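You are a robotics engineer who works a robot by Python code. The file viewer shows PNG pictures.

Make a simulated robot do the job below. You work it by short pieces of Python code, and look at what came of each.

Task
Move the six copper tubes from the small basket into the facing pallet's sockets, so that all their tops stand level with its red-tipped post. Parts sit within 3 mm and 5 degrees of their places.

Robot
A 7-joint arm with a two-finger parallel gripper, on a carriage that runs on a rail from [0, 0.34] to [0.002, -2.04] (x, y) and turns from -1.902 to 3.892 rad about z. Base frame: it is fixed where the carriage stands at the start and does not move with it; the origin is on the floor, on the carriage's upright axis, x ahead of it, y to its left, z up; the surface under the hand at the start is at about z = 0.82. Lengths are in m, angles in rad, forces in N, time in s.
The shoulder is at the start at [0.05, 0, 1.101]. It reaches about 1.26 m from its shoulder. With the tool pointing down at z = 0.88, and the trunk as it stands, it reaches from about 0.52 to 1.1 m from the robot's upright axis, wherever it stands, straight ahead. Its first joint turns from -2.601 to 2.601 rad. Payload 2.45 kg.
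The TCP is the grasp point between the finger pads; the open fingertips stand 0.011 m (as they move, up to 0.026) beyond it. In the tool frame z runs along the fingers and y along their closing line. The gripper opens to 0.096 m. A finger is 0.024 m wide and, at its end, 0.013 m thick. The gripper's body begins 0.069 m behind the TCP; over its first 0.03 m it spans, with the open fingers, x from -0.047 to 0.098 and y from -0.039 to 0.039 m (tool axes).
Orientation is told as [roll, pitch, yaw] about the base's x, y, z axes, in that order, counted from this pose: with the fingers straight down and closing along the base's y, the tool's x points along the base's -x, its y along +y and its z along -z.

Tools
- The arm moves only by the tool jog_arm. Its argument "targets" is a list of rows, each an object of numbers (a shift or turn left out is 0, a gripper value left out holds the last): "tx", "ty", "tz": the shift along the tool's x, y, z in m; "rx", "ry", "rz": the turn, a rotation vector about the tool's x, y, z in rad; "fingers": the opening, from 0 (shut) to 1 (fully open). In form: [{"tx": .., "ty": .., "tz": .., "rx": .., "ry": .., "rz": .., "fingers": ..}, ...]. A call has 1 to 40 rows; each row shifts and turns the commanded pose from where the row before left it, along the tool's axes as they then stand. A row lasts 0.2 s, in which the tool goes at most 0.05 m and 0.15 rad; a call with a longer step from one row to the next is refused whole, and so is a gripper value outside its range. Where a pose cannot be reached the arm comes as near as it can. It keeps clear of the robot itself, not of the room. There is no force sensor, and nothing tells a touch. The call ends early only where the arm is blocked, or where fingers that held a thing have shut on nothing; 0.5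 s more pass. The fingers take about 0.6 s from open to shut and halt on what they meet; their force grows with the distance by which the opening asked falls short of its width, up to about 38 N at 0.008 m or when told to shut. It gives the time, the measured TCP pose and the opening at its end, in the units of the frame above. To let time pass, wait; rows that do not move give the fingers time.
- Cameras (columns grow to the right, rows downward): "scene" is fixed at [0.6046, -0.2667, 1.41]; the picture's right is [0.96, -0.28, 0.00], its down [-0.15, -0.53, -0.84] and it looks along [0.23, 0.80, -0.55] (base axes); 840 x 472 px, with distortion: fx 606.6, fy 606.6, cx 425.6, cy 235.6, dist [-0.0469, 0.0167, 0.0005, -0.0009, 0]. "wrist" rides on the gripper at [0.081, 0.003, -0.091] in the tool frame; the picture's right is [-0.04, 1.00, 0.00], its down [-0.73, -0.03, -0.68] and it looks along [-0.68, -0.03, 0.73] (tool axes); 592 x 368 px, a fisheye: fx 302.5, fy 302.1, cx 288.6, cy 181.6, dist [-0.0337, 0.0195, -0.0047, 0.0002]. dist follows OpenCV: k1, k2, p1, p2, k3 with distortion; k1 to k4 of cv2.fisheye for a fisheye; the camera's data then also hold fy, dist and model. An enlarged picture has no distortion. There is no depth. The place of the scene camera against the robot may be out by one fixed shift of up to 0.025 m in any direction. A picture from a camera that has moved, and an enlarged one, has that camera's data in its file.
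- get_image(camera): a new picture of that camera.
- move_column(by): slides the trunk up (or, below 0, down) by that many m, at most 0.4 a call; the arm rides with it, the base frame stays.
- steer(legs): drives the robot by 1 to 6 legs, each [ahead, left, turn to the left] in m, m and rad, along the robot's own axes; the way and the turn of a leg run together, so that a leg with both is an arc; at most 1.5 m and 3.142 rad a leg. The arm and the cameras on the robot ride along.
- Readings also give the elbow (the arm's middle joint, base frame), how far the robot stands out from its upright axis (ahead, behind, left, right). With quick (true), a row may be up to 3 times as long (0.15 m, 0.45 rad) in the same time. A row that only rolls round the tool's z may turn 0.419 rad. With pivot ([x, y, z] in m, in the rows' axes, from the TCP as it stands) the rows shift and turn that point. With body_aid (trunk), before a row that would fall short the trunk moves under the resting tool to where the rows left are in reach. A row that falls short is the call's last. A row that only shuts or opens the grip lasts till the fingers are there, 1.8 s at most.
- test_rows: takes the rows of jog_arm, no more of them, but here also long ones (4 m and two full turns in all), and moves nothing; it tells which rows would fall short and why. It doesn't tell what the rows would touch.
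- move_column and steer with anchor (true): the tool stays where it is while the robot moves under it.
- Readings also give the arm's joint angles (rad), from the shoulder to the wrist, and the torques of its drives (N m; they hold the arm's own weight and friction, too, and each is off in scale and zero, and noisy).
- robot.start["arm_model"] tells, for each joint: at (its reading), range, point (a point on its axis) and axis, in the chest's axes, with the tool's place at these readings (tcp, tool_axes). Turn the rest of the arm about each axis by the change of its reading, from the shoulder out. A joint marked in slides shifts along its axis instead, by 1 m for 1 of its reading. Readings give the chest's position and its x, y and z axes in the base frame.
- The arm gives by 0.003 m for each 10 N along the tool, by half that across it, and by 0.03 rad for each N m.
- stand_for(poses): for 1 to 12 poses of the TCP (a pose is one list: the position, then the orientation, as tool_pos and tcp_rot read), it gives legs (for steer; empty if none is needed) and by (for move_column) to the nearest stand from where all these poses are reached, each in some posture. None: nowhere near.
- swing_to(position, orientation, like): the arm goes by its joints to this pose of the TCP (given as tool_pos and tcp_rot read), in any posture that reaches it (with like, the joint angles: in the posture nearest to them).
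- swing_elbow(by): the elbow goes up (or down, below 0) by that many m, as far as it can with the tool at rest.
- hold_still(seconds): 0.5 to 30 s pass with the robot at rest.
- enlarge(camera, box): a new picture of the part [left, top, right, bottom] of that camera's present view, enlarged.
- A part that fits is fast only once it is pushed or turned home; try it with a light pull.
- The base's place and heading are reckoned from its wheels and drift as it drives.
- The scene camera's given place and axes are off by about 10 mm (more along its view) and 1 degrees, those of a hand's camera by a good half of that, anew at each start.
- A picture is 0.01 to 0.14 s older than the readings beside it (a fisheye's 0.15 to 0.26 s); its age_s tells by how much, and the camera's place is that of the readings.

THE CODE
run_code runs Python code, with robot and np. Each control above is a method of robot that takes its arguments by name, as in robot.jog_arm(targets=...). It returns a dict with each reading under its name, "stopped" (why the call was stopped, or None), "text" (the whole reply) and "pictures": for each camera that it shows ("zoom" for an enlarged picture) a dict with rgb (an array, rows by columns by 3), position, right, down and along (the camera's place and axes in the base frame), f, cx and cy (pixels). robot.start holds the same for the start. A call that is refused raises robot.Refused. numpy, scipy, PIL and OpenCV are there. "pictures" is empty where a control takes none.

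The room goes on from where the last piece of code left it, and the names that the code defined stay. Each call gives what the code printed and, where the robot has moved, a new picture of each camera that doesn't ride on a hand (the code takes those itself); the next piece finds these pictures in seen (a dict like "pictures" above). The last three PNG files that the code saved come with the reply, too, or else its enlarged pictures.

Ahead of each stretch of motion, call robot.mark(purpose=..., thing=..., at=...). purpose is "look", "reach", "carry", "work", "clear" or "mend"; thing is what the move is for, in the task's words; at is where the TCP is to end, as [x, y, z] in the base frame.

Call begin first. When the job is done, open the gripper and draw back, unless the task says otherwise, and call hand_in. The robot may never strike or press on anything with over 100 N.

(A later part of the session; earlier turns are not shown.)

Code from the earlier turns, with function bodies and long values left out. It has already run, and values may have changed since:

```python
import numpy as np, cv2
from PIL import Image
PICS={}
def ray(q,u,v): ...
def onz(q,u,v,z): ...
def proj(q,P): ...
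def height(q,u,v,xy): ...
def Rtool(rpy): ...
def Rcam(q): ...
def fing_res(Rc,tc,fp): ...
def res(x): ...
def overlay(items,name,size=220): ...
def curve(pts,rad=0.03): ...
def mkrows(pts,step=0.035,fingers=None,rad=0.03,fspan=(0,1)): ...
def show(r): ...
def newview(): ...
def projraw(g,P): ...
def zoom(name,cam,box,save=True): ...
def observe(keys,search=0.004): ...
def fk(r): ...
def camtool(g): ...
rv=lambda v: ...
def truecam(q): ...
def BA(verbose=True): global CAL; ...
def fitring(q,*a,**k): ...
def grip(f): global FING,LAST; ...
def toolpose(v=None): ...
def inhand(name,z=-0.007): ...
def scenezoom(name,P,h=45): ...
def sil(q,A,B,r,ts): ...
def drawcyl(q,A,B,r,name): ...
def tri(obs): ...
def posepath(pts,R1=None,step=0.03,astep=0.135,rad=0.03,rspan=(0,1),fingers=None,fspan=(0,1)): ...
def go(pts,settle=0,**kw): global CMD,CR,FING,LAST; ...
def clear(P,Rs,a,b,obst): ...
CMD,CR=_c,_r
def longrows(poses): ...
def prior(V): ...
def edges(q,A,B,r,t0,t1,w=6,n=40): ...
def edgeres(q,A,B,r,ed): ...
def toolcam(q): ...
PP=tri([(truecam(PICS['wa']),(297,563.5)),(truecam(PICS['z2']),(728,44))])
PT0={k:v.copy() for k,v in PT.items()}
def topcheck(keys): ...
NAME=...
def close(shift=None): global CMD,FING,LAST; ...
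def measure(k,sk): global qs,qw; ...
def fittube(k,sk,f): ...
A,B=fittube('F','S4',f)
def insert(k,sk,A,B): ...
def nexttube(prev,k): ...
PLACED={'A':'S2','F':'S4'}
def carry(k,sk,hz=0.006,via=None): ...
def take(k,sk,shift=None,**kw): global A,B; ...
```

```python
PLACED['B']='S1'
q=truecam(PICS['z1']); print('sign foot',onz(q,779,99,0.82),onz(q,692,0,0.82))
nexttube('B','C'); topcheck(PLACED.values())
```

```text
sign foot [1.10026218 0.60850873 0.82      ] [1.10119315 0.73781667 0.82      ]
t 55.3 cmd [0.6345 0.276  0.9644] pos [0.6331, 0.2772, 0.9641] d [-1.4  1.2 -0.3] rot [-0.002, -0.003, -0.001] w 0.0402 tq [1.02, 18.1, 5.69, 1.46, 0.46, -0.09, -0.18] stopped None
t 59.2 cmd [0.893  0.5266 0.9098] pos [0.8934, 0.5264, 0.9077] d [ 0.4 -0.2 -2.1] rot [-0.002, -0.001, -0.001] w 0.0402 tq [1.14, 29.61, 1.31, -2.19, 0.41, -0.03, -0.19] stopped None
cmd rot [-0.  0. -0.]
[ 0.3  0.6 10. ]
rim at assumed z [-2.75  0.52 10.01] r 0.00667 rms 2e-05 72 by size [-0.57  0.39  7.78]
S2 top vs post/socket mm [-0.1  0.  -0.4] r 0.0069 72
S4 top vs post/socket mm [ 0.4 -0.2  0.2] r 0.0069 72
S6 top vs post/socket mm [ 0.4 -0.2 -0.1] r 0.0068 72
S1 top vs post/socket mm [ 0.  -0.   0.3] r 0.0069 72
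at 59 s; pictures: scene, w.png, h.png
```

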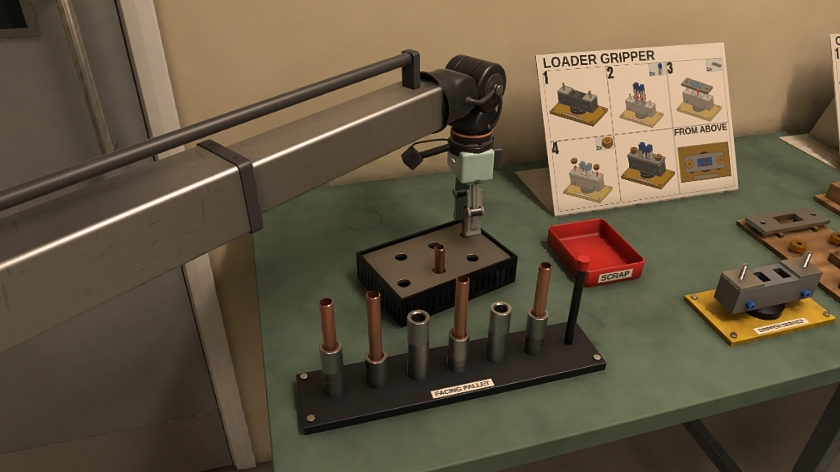

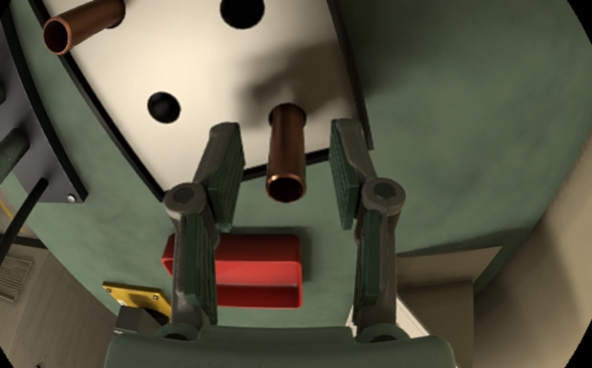

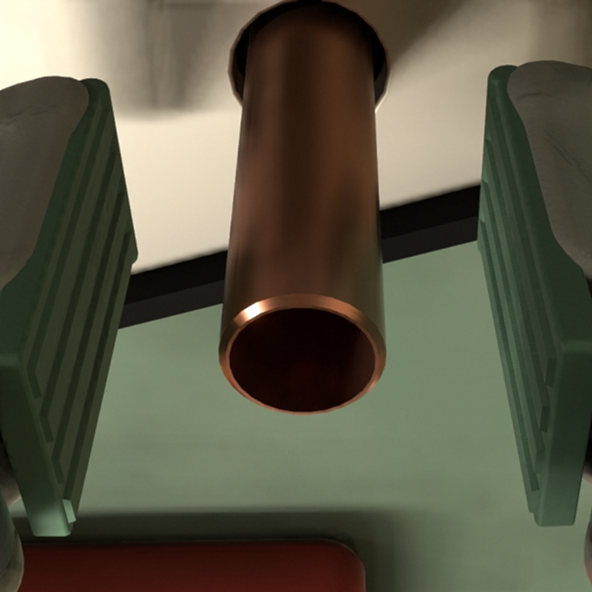

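```python
take('C','S5',hz=0.009)
```

```text
t 60.0 cmd [0.893  0.5266 0.9098] pos [0.8933, 0.5263, 0.9078] d [ 0.3 -0.3 -2. ] rot [-0.002, -0.001, -0.001] w 0.0155 tq [1.09, 29.31, 1.43, -1.91, 0.36, -0.09, -0.16] stopped None
{'E': 66.1, 'S1': 195.1, 'S2': 140.8, 'S3': 86.7, 'S4': 32.5, 'S6': 31.8, 'post': 90.0}
t 63.5 cmd [0.8509 0.2762 1.0126] pos [0.8516, 0.2777, 1.0102] d [ 0.7  1.5 -2.4] rot [-0.002, -0.001, -0.001] w 0.0155 tq [1.44, 24.82, 6.96, 2.16, 0.38, -0.01, -0.2] stopped None
cmd rot [-0.  0. -0.]
rim at assumed z [ 3.99 -0.48  6.5 ] r 0.00722 rms 2e-05 72 by size [-0.29 -0.19 10.72]
ring shift [-0.   0.3  0. ] 0.01295 | top-socket [  0.8   1.7 103.1] foot-socket [ 0.5  1.9 11.1]
at 64 s; pictures: scene, w.png, h.png, s.png
```

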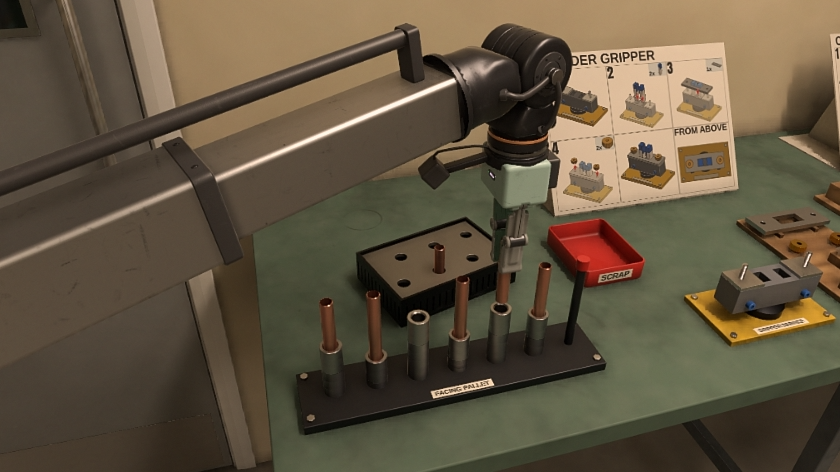

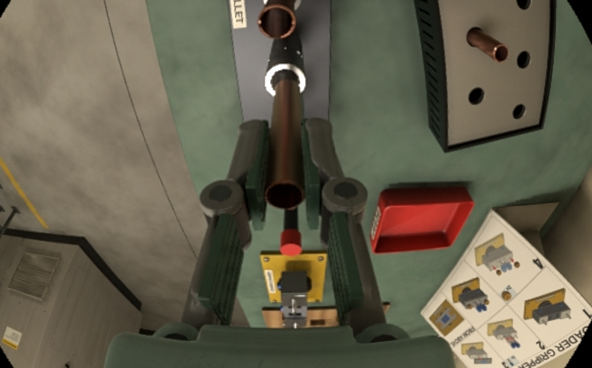

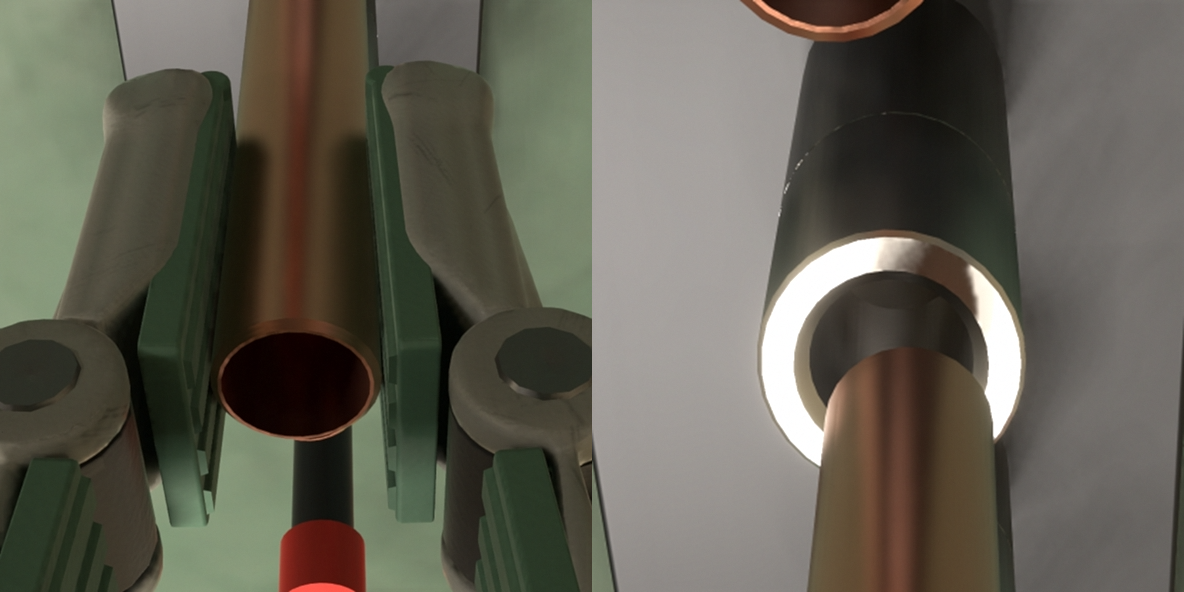

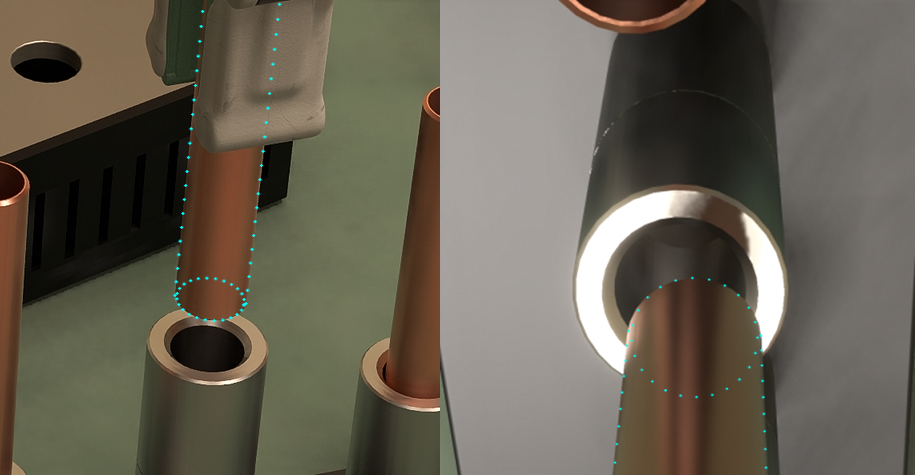

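```python
insert('C','S5',A-[0,0.0003,0],B-[0,0.0003,0])
```

```text
t 65.3 cmd [0.8503 0.2746 0.9655] pos [0.8503, 0.2769, 0.9652] d [ 0.   2.3 -0.3] rot [-0.001, -0.005, -0.001] w 0.0155 tq [2.59, 24.02, 2.99, -1.4, 0.11, -0.67, -0.21] stopped None
cmd rot [-0.  0. -0.]
rim at assumed z [ 3.91 -0.49  6.5 ] r 0.00724 rms 2e-05 72 by size [-0.53 -0.19 10.88]
at 65 s; pictures: scene, w.png, h.png, s.png
```

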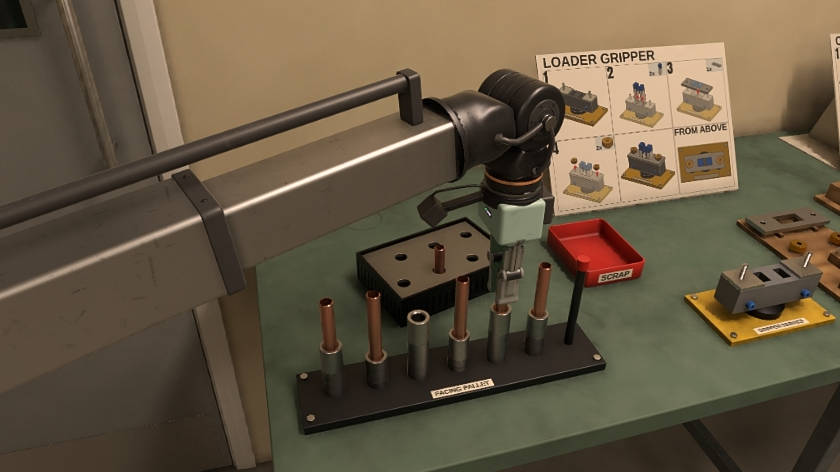

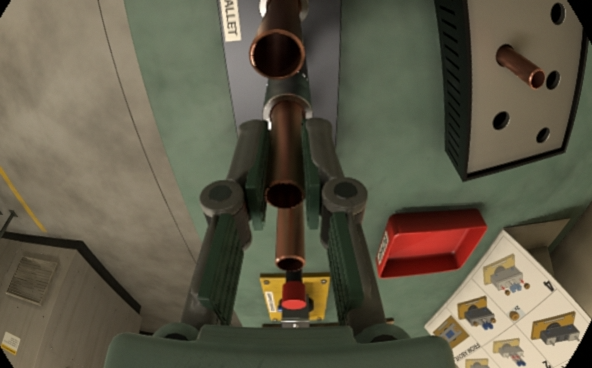

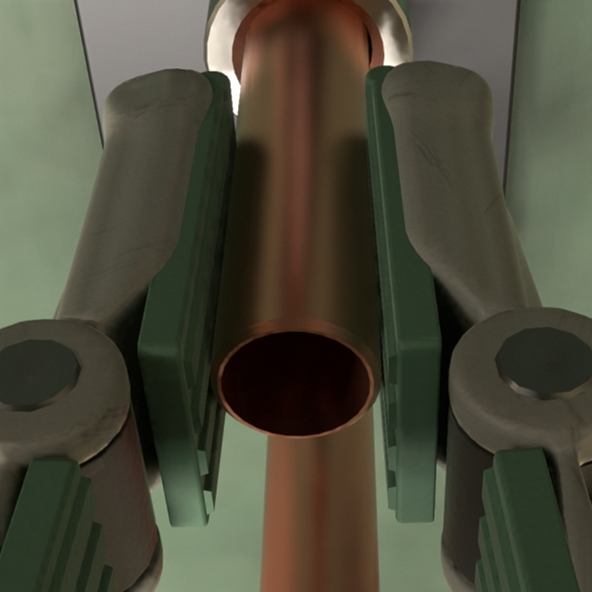

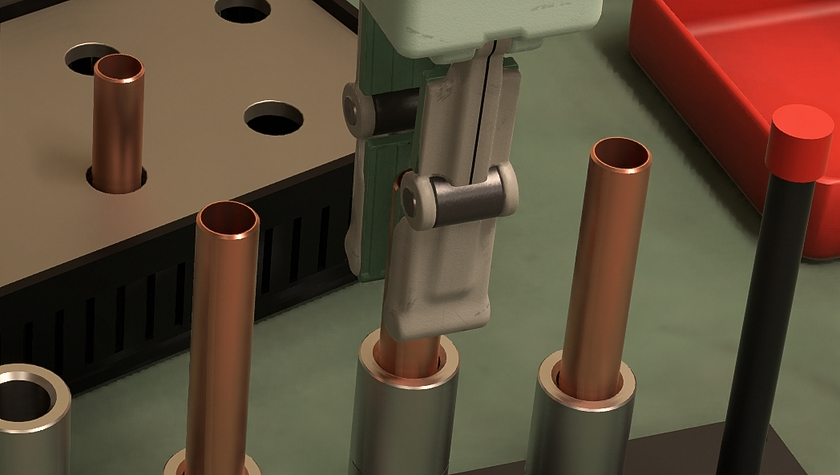

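```python
PLACED['C']='S5'
robot.mark(purpose='clear',thing=NAME['C'],at=(CMD+[0,0,0.06]).tolist())
grip(0.38)
g=PT0['E']+[-0.0005,0,-0.004]
robot.mark(purpose='reach',thing=NAME['E'],at=g.tolist())
go([[CMD[0],CMD[1],1.048],[g[0],g[1],1.0],g],rad=[0.04,0.045],step=0.033,settle=2)
newview(); p,R=toolpose(); print(((PT0['E']-p)*1000).round(1)); inhand('h',z=p[2]-PT0['E'][2]); topcheck(PLACED.values())
```

```text
t 66.0 cmd [0.8503 0.2746 0.9655] pos [0.8506, 0.2744, 0.9642] d [ 0.3 -0.2 -1.3] rot [0.002, 0.003, -0.003] w 0.0365 tq [0.65, 24.92, 4.81, 0.39, 0.34, -0.17, -0.2] stopped None
t 68.7 cmd [0.8211 0.4431 0.9026] pos [0.8209, 0.4439, 0.9025] d [-0.2  0.8 -0.1] rot [0.002, 0.003, -0.003] w 0.0365 tq [1.49, 26.36, 1.13, -2.23, 0.39, -0.05, -0.2] stopped None
cmd rot [-0.  0. -0.]
[ 1.1 -1.1  4.5]
rim at assumed z [-2.05 -1.08  4.5 ] r 0.00665 rms 1e-05 72 by size [ 0.45 -1.28  1.79]
S2 top vs post/socket mm [-0.1  0.  -0.4] r 0.0069 72
S4 top vs post/socket mm [ 0.4 -0.2  0.2] r 0.0069 72
S6 top vs post/socket mm [ 0.4 -0.2 -0.1] r 0.0068 72
S1 top vs post/socket mm [ 0.  -0.   0.3] r 0.0069 72
S5 top vs post/socket mm [ 0.1 -0.1  0.1] r 0.0069 72
at 69 s; pictures: scene, w.png, h.png
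```

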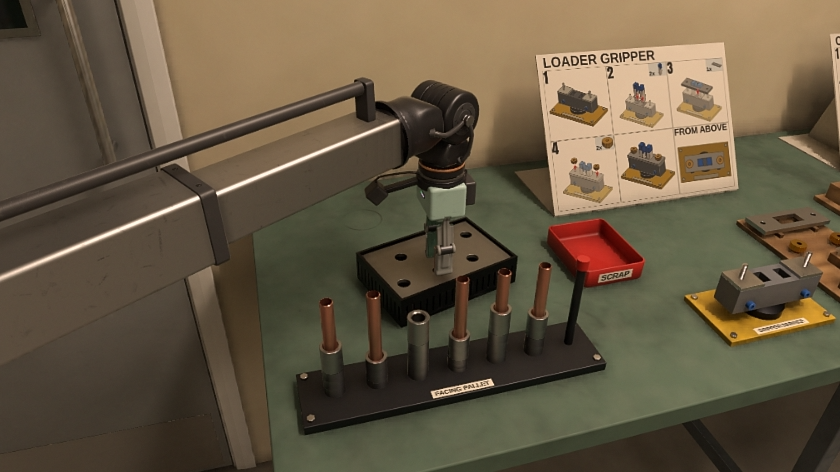

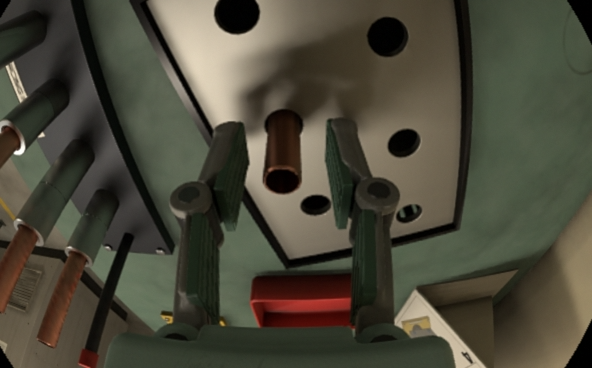

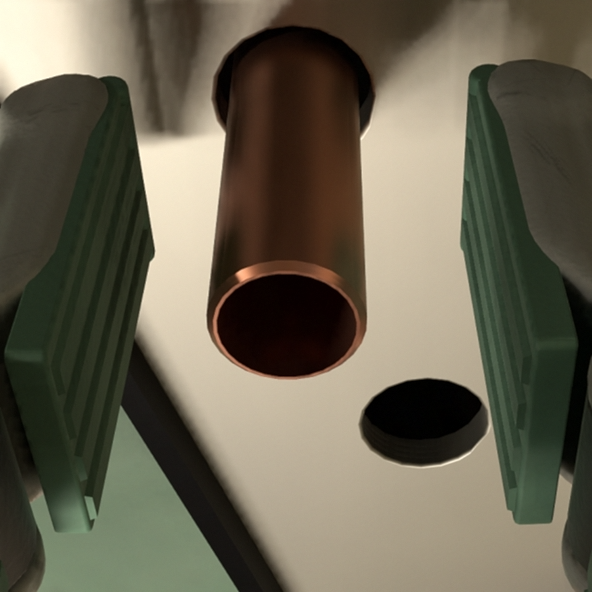

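```python
take('E','S3',shift=np.array([0,-0.001,-0.001]),hz=0.005,via=(0.762,0.345))
```

```text
t 69.6 cmd [0.8211 0.4421 0.9016] pos [0.8206, 0.4416, 0.9009] d [-0.5 -0.5 -0.7] rot [0.004, 0.003, -0.003] w 0.0159 tq [1.4, 25.78, 0.99, -2.61, 0.32, -0.21, -0.2] stopped None
{'S1': 86.7, 'S2': 32.5, 'S4': 30.5, 'S5': 82.6, 'S6': 134.0, 'post': 187.3}
t 72.7 cmd [0.7425 0.2762 1.0166] pos [0.7427, 0.2755, 1.0157] d [ 0.2 -0.7 -0.9] rot [0.002, 0.003, -0.003] w 0.0159 tq [0.67, 21.44, 8.21, 3.06, 0.36, -0.01, -0.17] stopped None
cmd rot [-0.  0. -0.]
rim at assumed z [ 0.64 -0.08  6.5 ] r 0.00692 rms 2e-05 72 by size [-0.03 -0.04  7.19]
ring shift [ 1. -0.  0.] 0.01291 | top-socket [ 0.4 -0.3 96.5] foot-socket [ 0.5 -0.1 14.5]
at 73 s; pictures: scene, w.png, h.png, s.png
```

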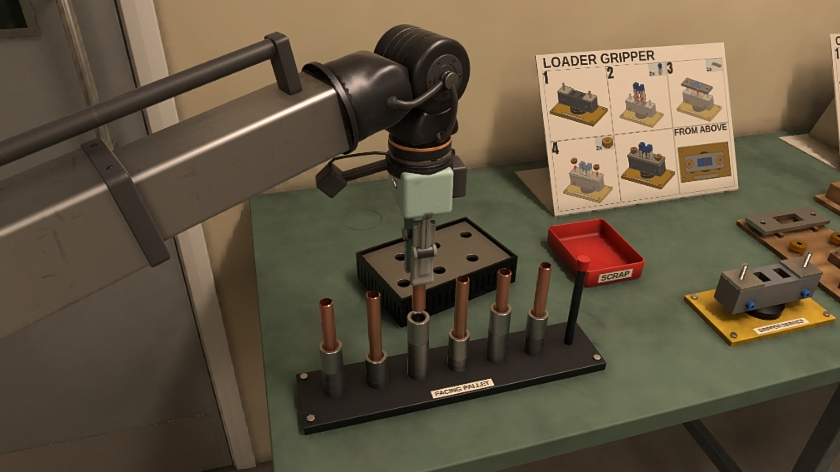

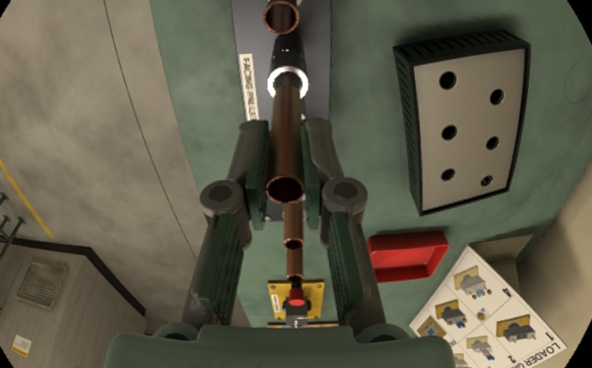

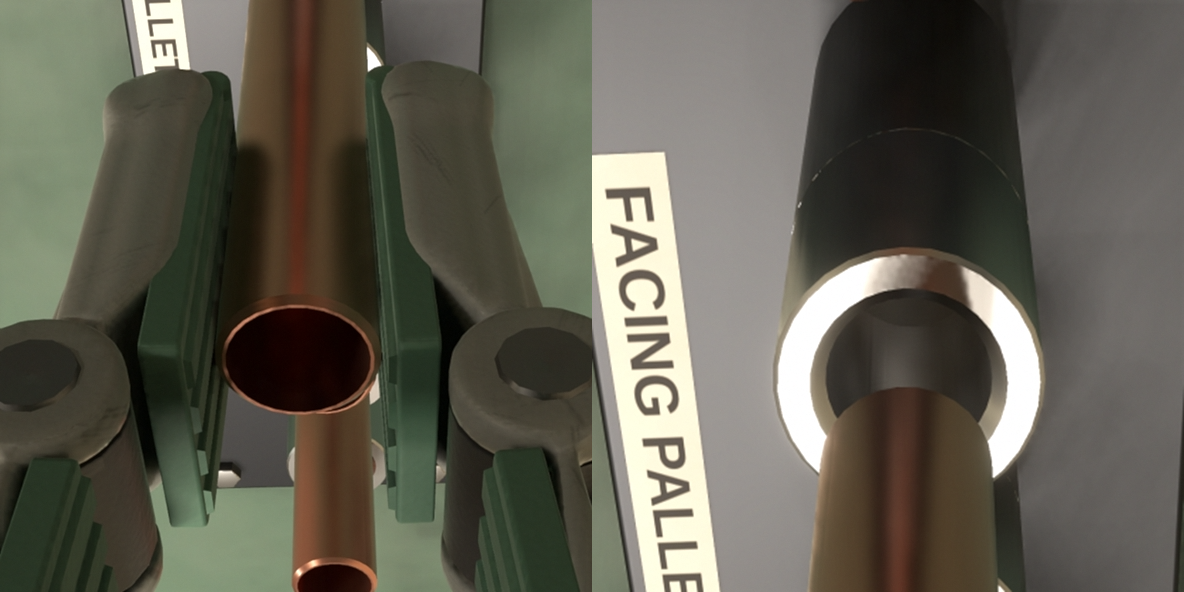

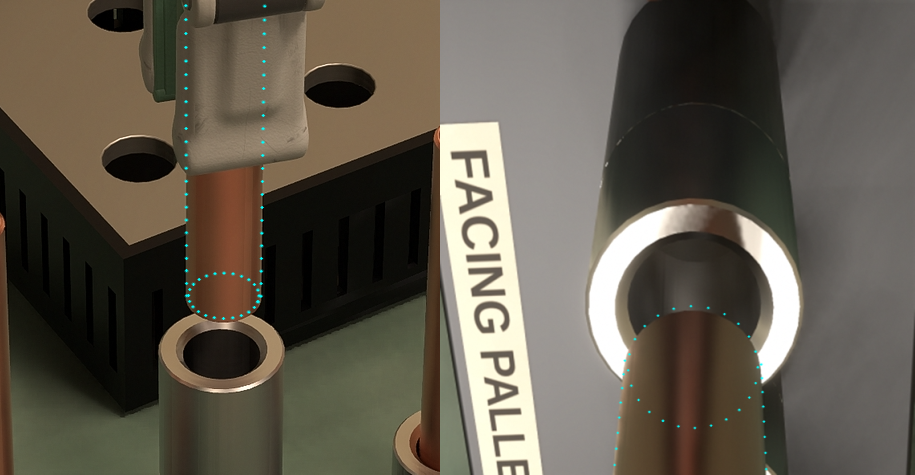

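```python
insert('E','S3',A+[0.0003,0,-0.0004],B+[0.0003,0,-0.0004])
```

```text
t 74.4 cmd [0.7417 0.2763 0.9665] pos [0.7411, 0.2763, 0.9687] d [-0.6  0.   2.2] rot [0.001, -0.001, -0.002] w 0.0155 tq [-0.72, 17.37, 2.17, -2.39, 1.03, -0.74, -0.17] stopped None
cmd rot [-0.  0. -0.]
rim at assumed z [ 0.26 -0.05  6.5 ] r 0.00696 rms 2e-05 72 by size [-0.88  0.03  7.68]
at 74 s; pictures: scene, w.png, h.png, s.png
```

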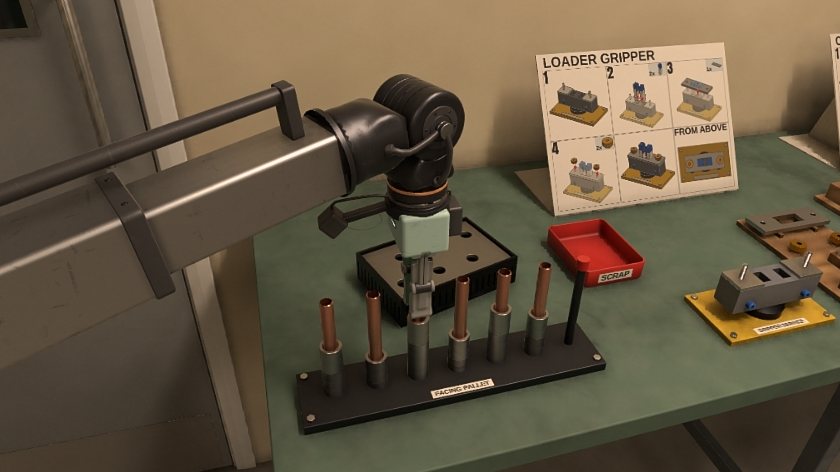

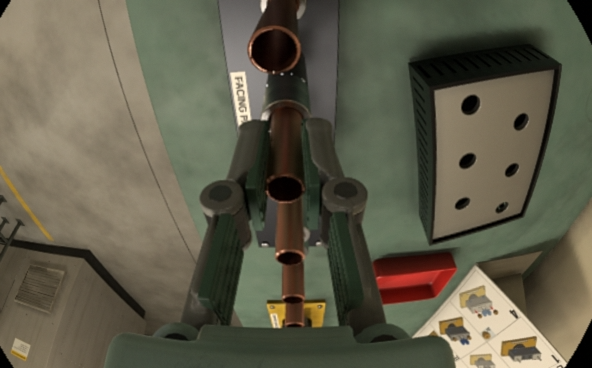

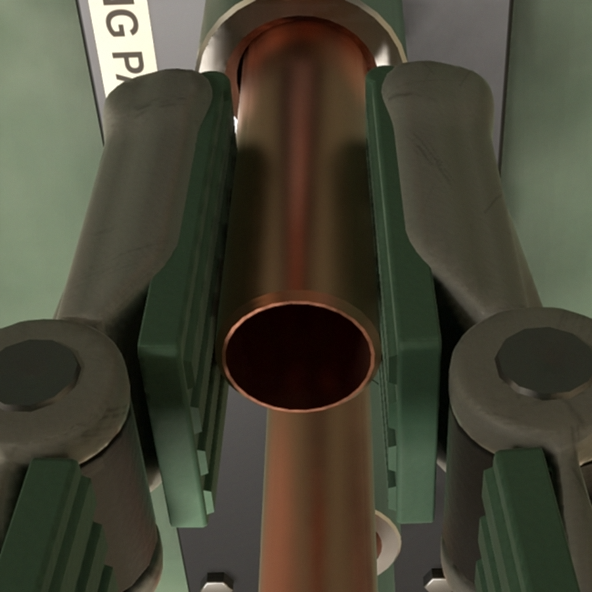

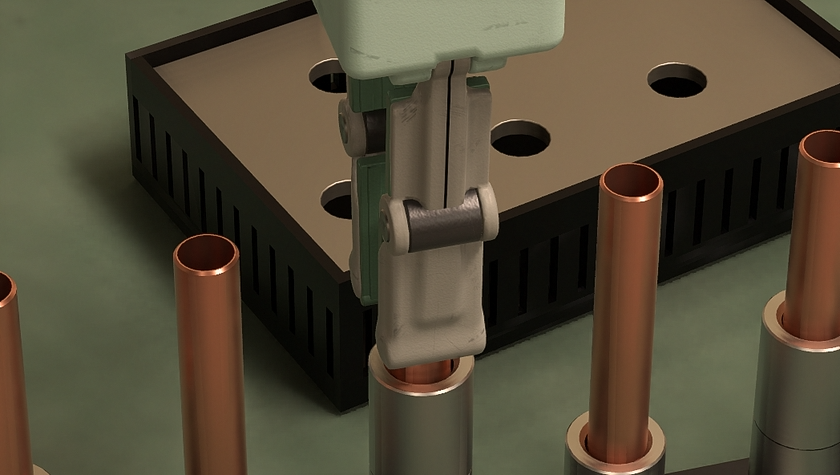

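```python
PLACED['E']='S3'
e=CMD+[-0.03,0,0.15]
robot.mark(purpose='clear',thing=NAME['E'],at=e.tolist())
grip(0.45)
go([CMD+[0,0,0.08],e],fingers=1.0,fspan=(0.1,0.9),step=0.033,rad=0.03,settle=2)
topcheck(['S%d'%i for i in range(1,7)])
q=truecam(zoom('fin','scene',[290,240,620,435])); im=q['rgb']
for i in range(1,7):
    s=PT0['S%d'%i]; im=drawcyl(dict(q,rgb=im),np.r_[s[:2],PP[2]],s,0.0079,None)
Image.fromarray(np.vstack([q['rgb'],im])).save('fin.png'); newview()
```

```text
t 74.9 cmd [0.7417 0.2763 0.9665] pos [0.7407, 0.2768, 0.9664] d [-1.   0.5 -0.1] rot [0.001, -0.003, -0.002] w 0.0434 tq [1.29, 22.03, 5.42, 1.14, 0.41, -0.21, -0.19] stopped None
t 76.9 cmd [0.7117 0.2763 1.1165] pos [0.7114, 0.2766, 1.1165] d [-0.3  0.3  0. ] rot [0.003, 0.001, -0.002] w 0.096 tq [1.26, 21.18, 13.94, 7.13, 0.41, -0.18, -0.2] stopped None
cmd rot [-0.  0. -0.]
S1 top vs post/socket mm [ 0.  -0.   0.3] r 0.0069 72
S2 top vs post/socket mm [-0.1  0.  -0.4] r 0.0069 72
S3 top vs post/socket mm [ 0.3 -0.1  0.2] r 0.0069 72
S4 top vs post/socket mm [ 0.4 -0.2  0.2] r 0.0069 72
S5 top vs post/socket mm [ 0.1 -0.1  0.1] r 0.0069 72
S6 top vs post/socket mm [ 0.4 -0.2 -0.1] r 0.0068 72
at 77 s; pictures: scene, fin.png, w.png
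```

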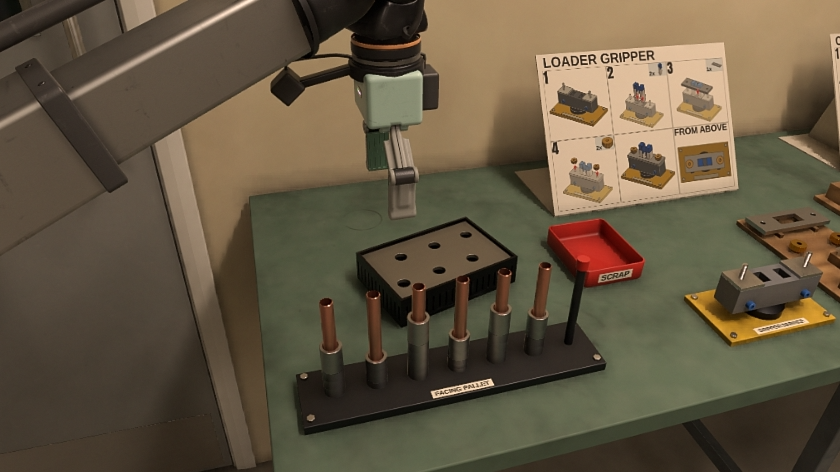

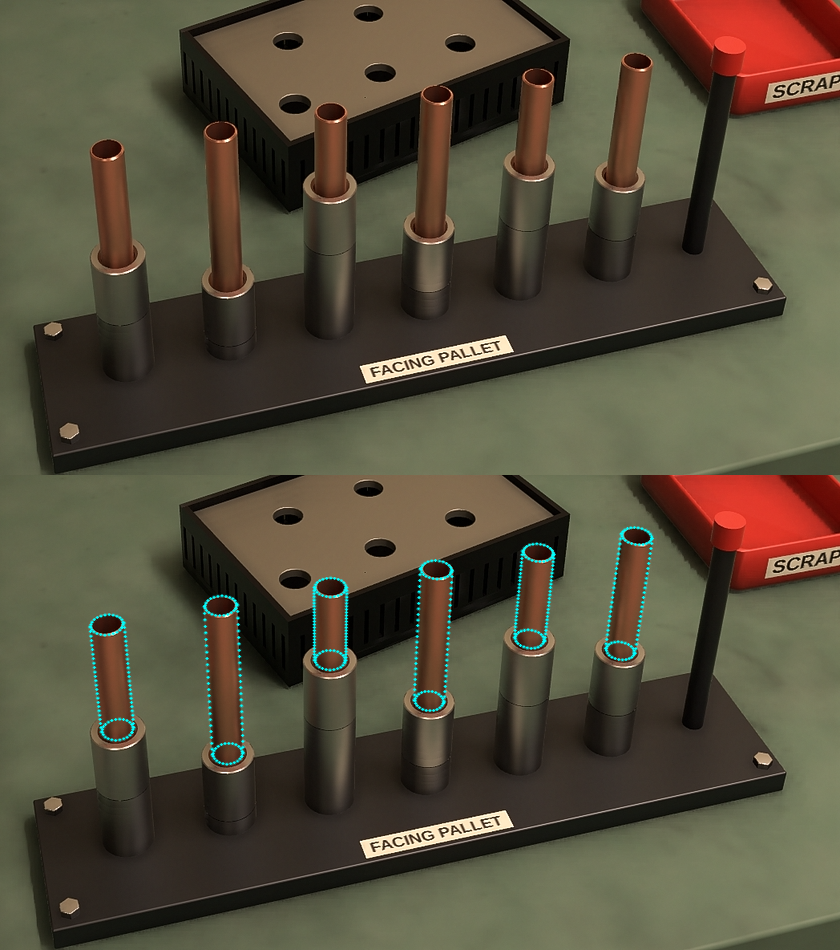

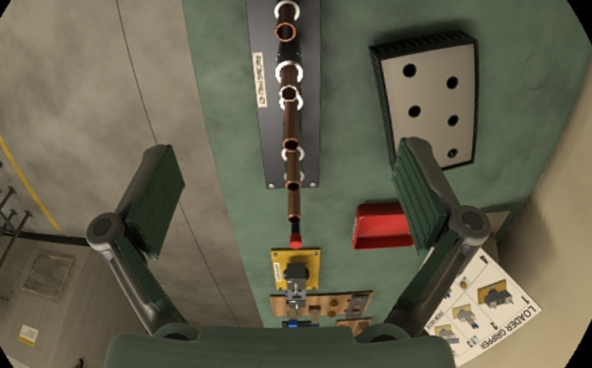

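Request:
hand_in()

```text
Handed in.
```

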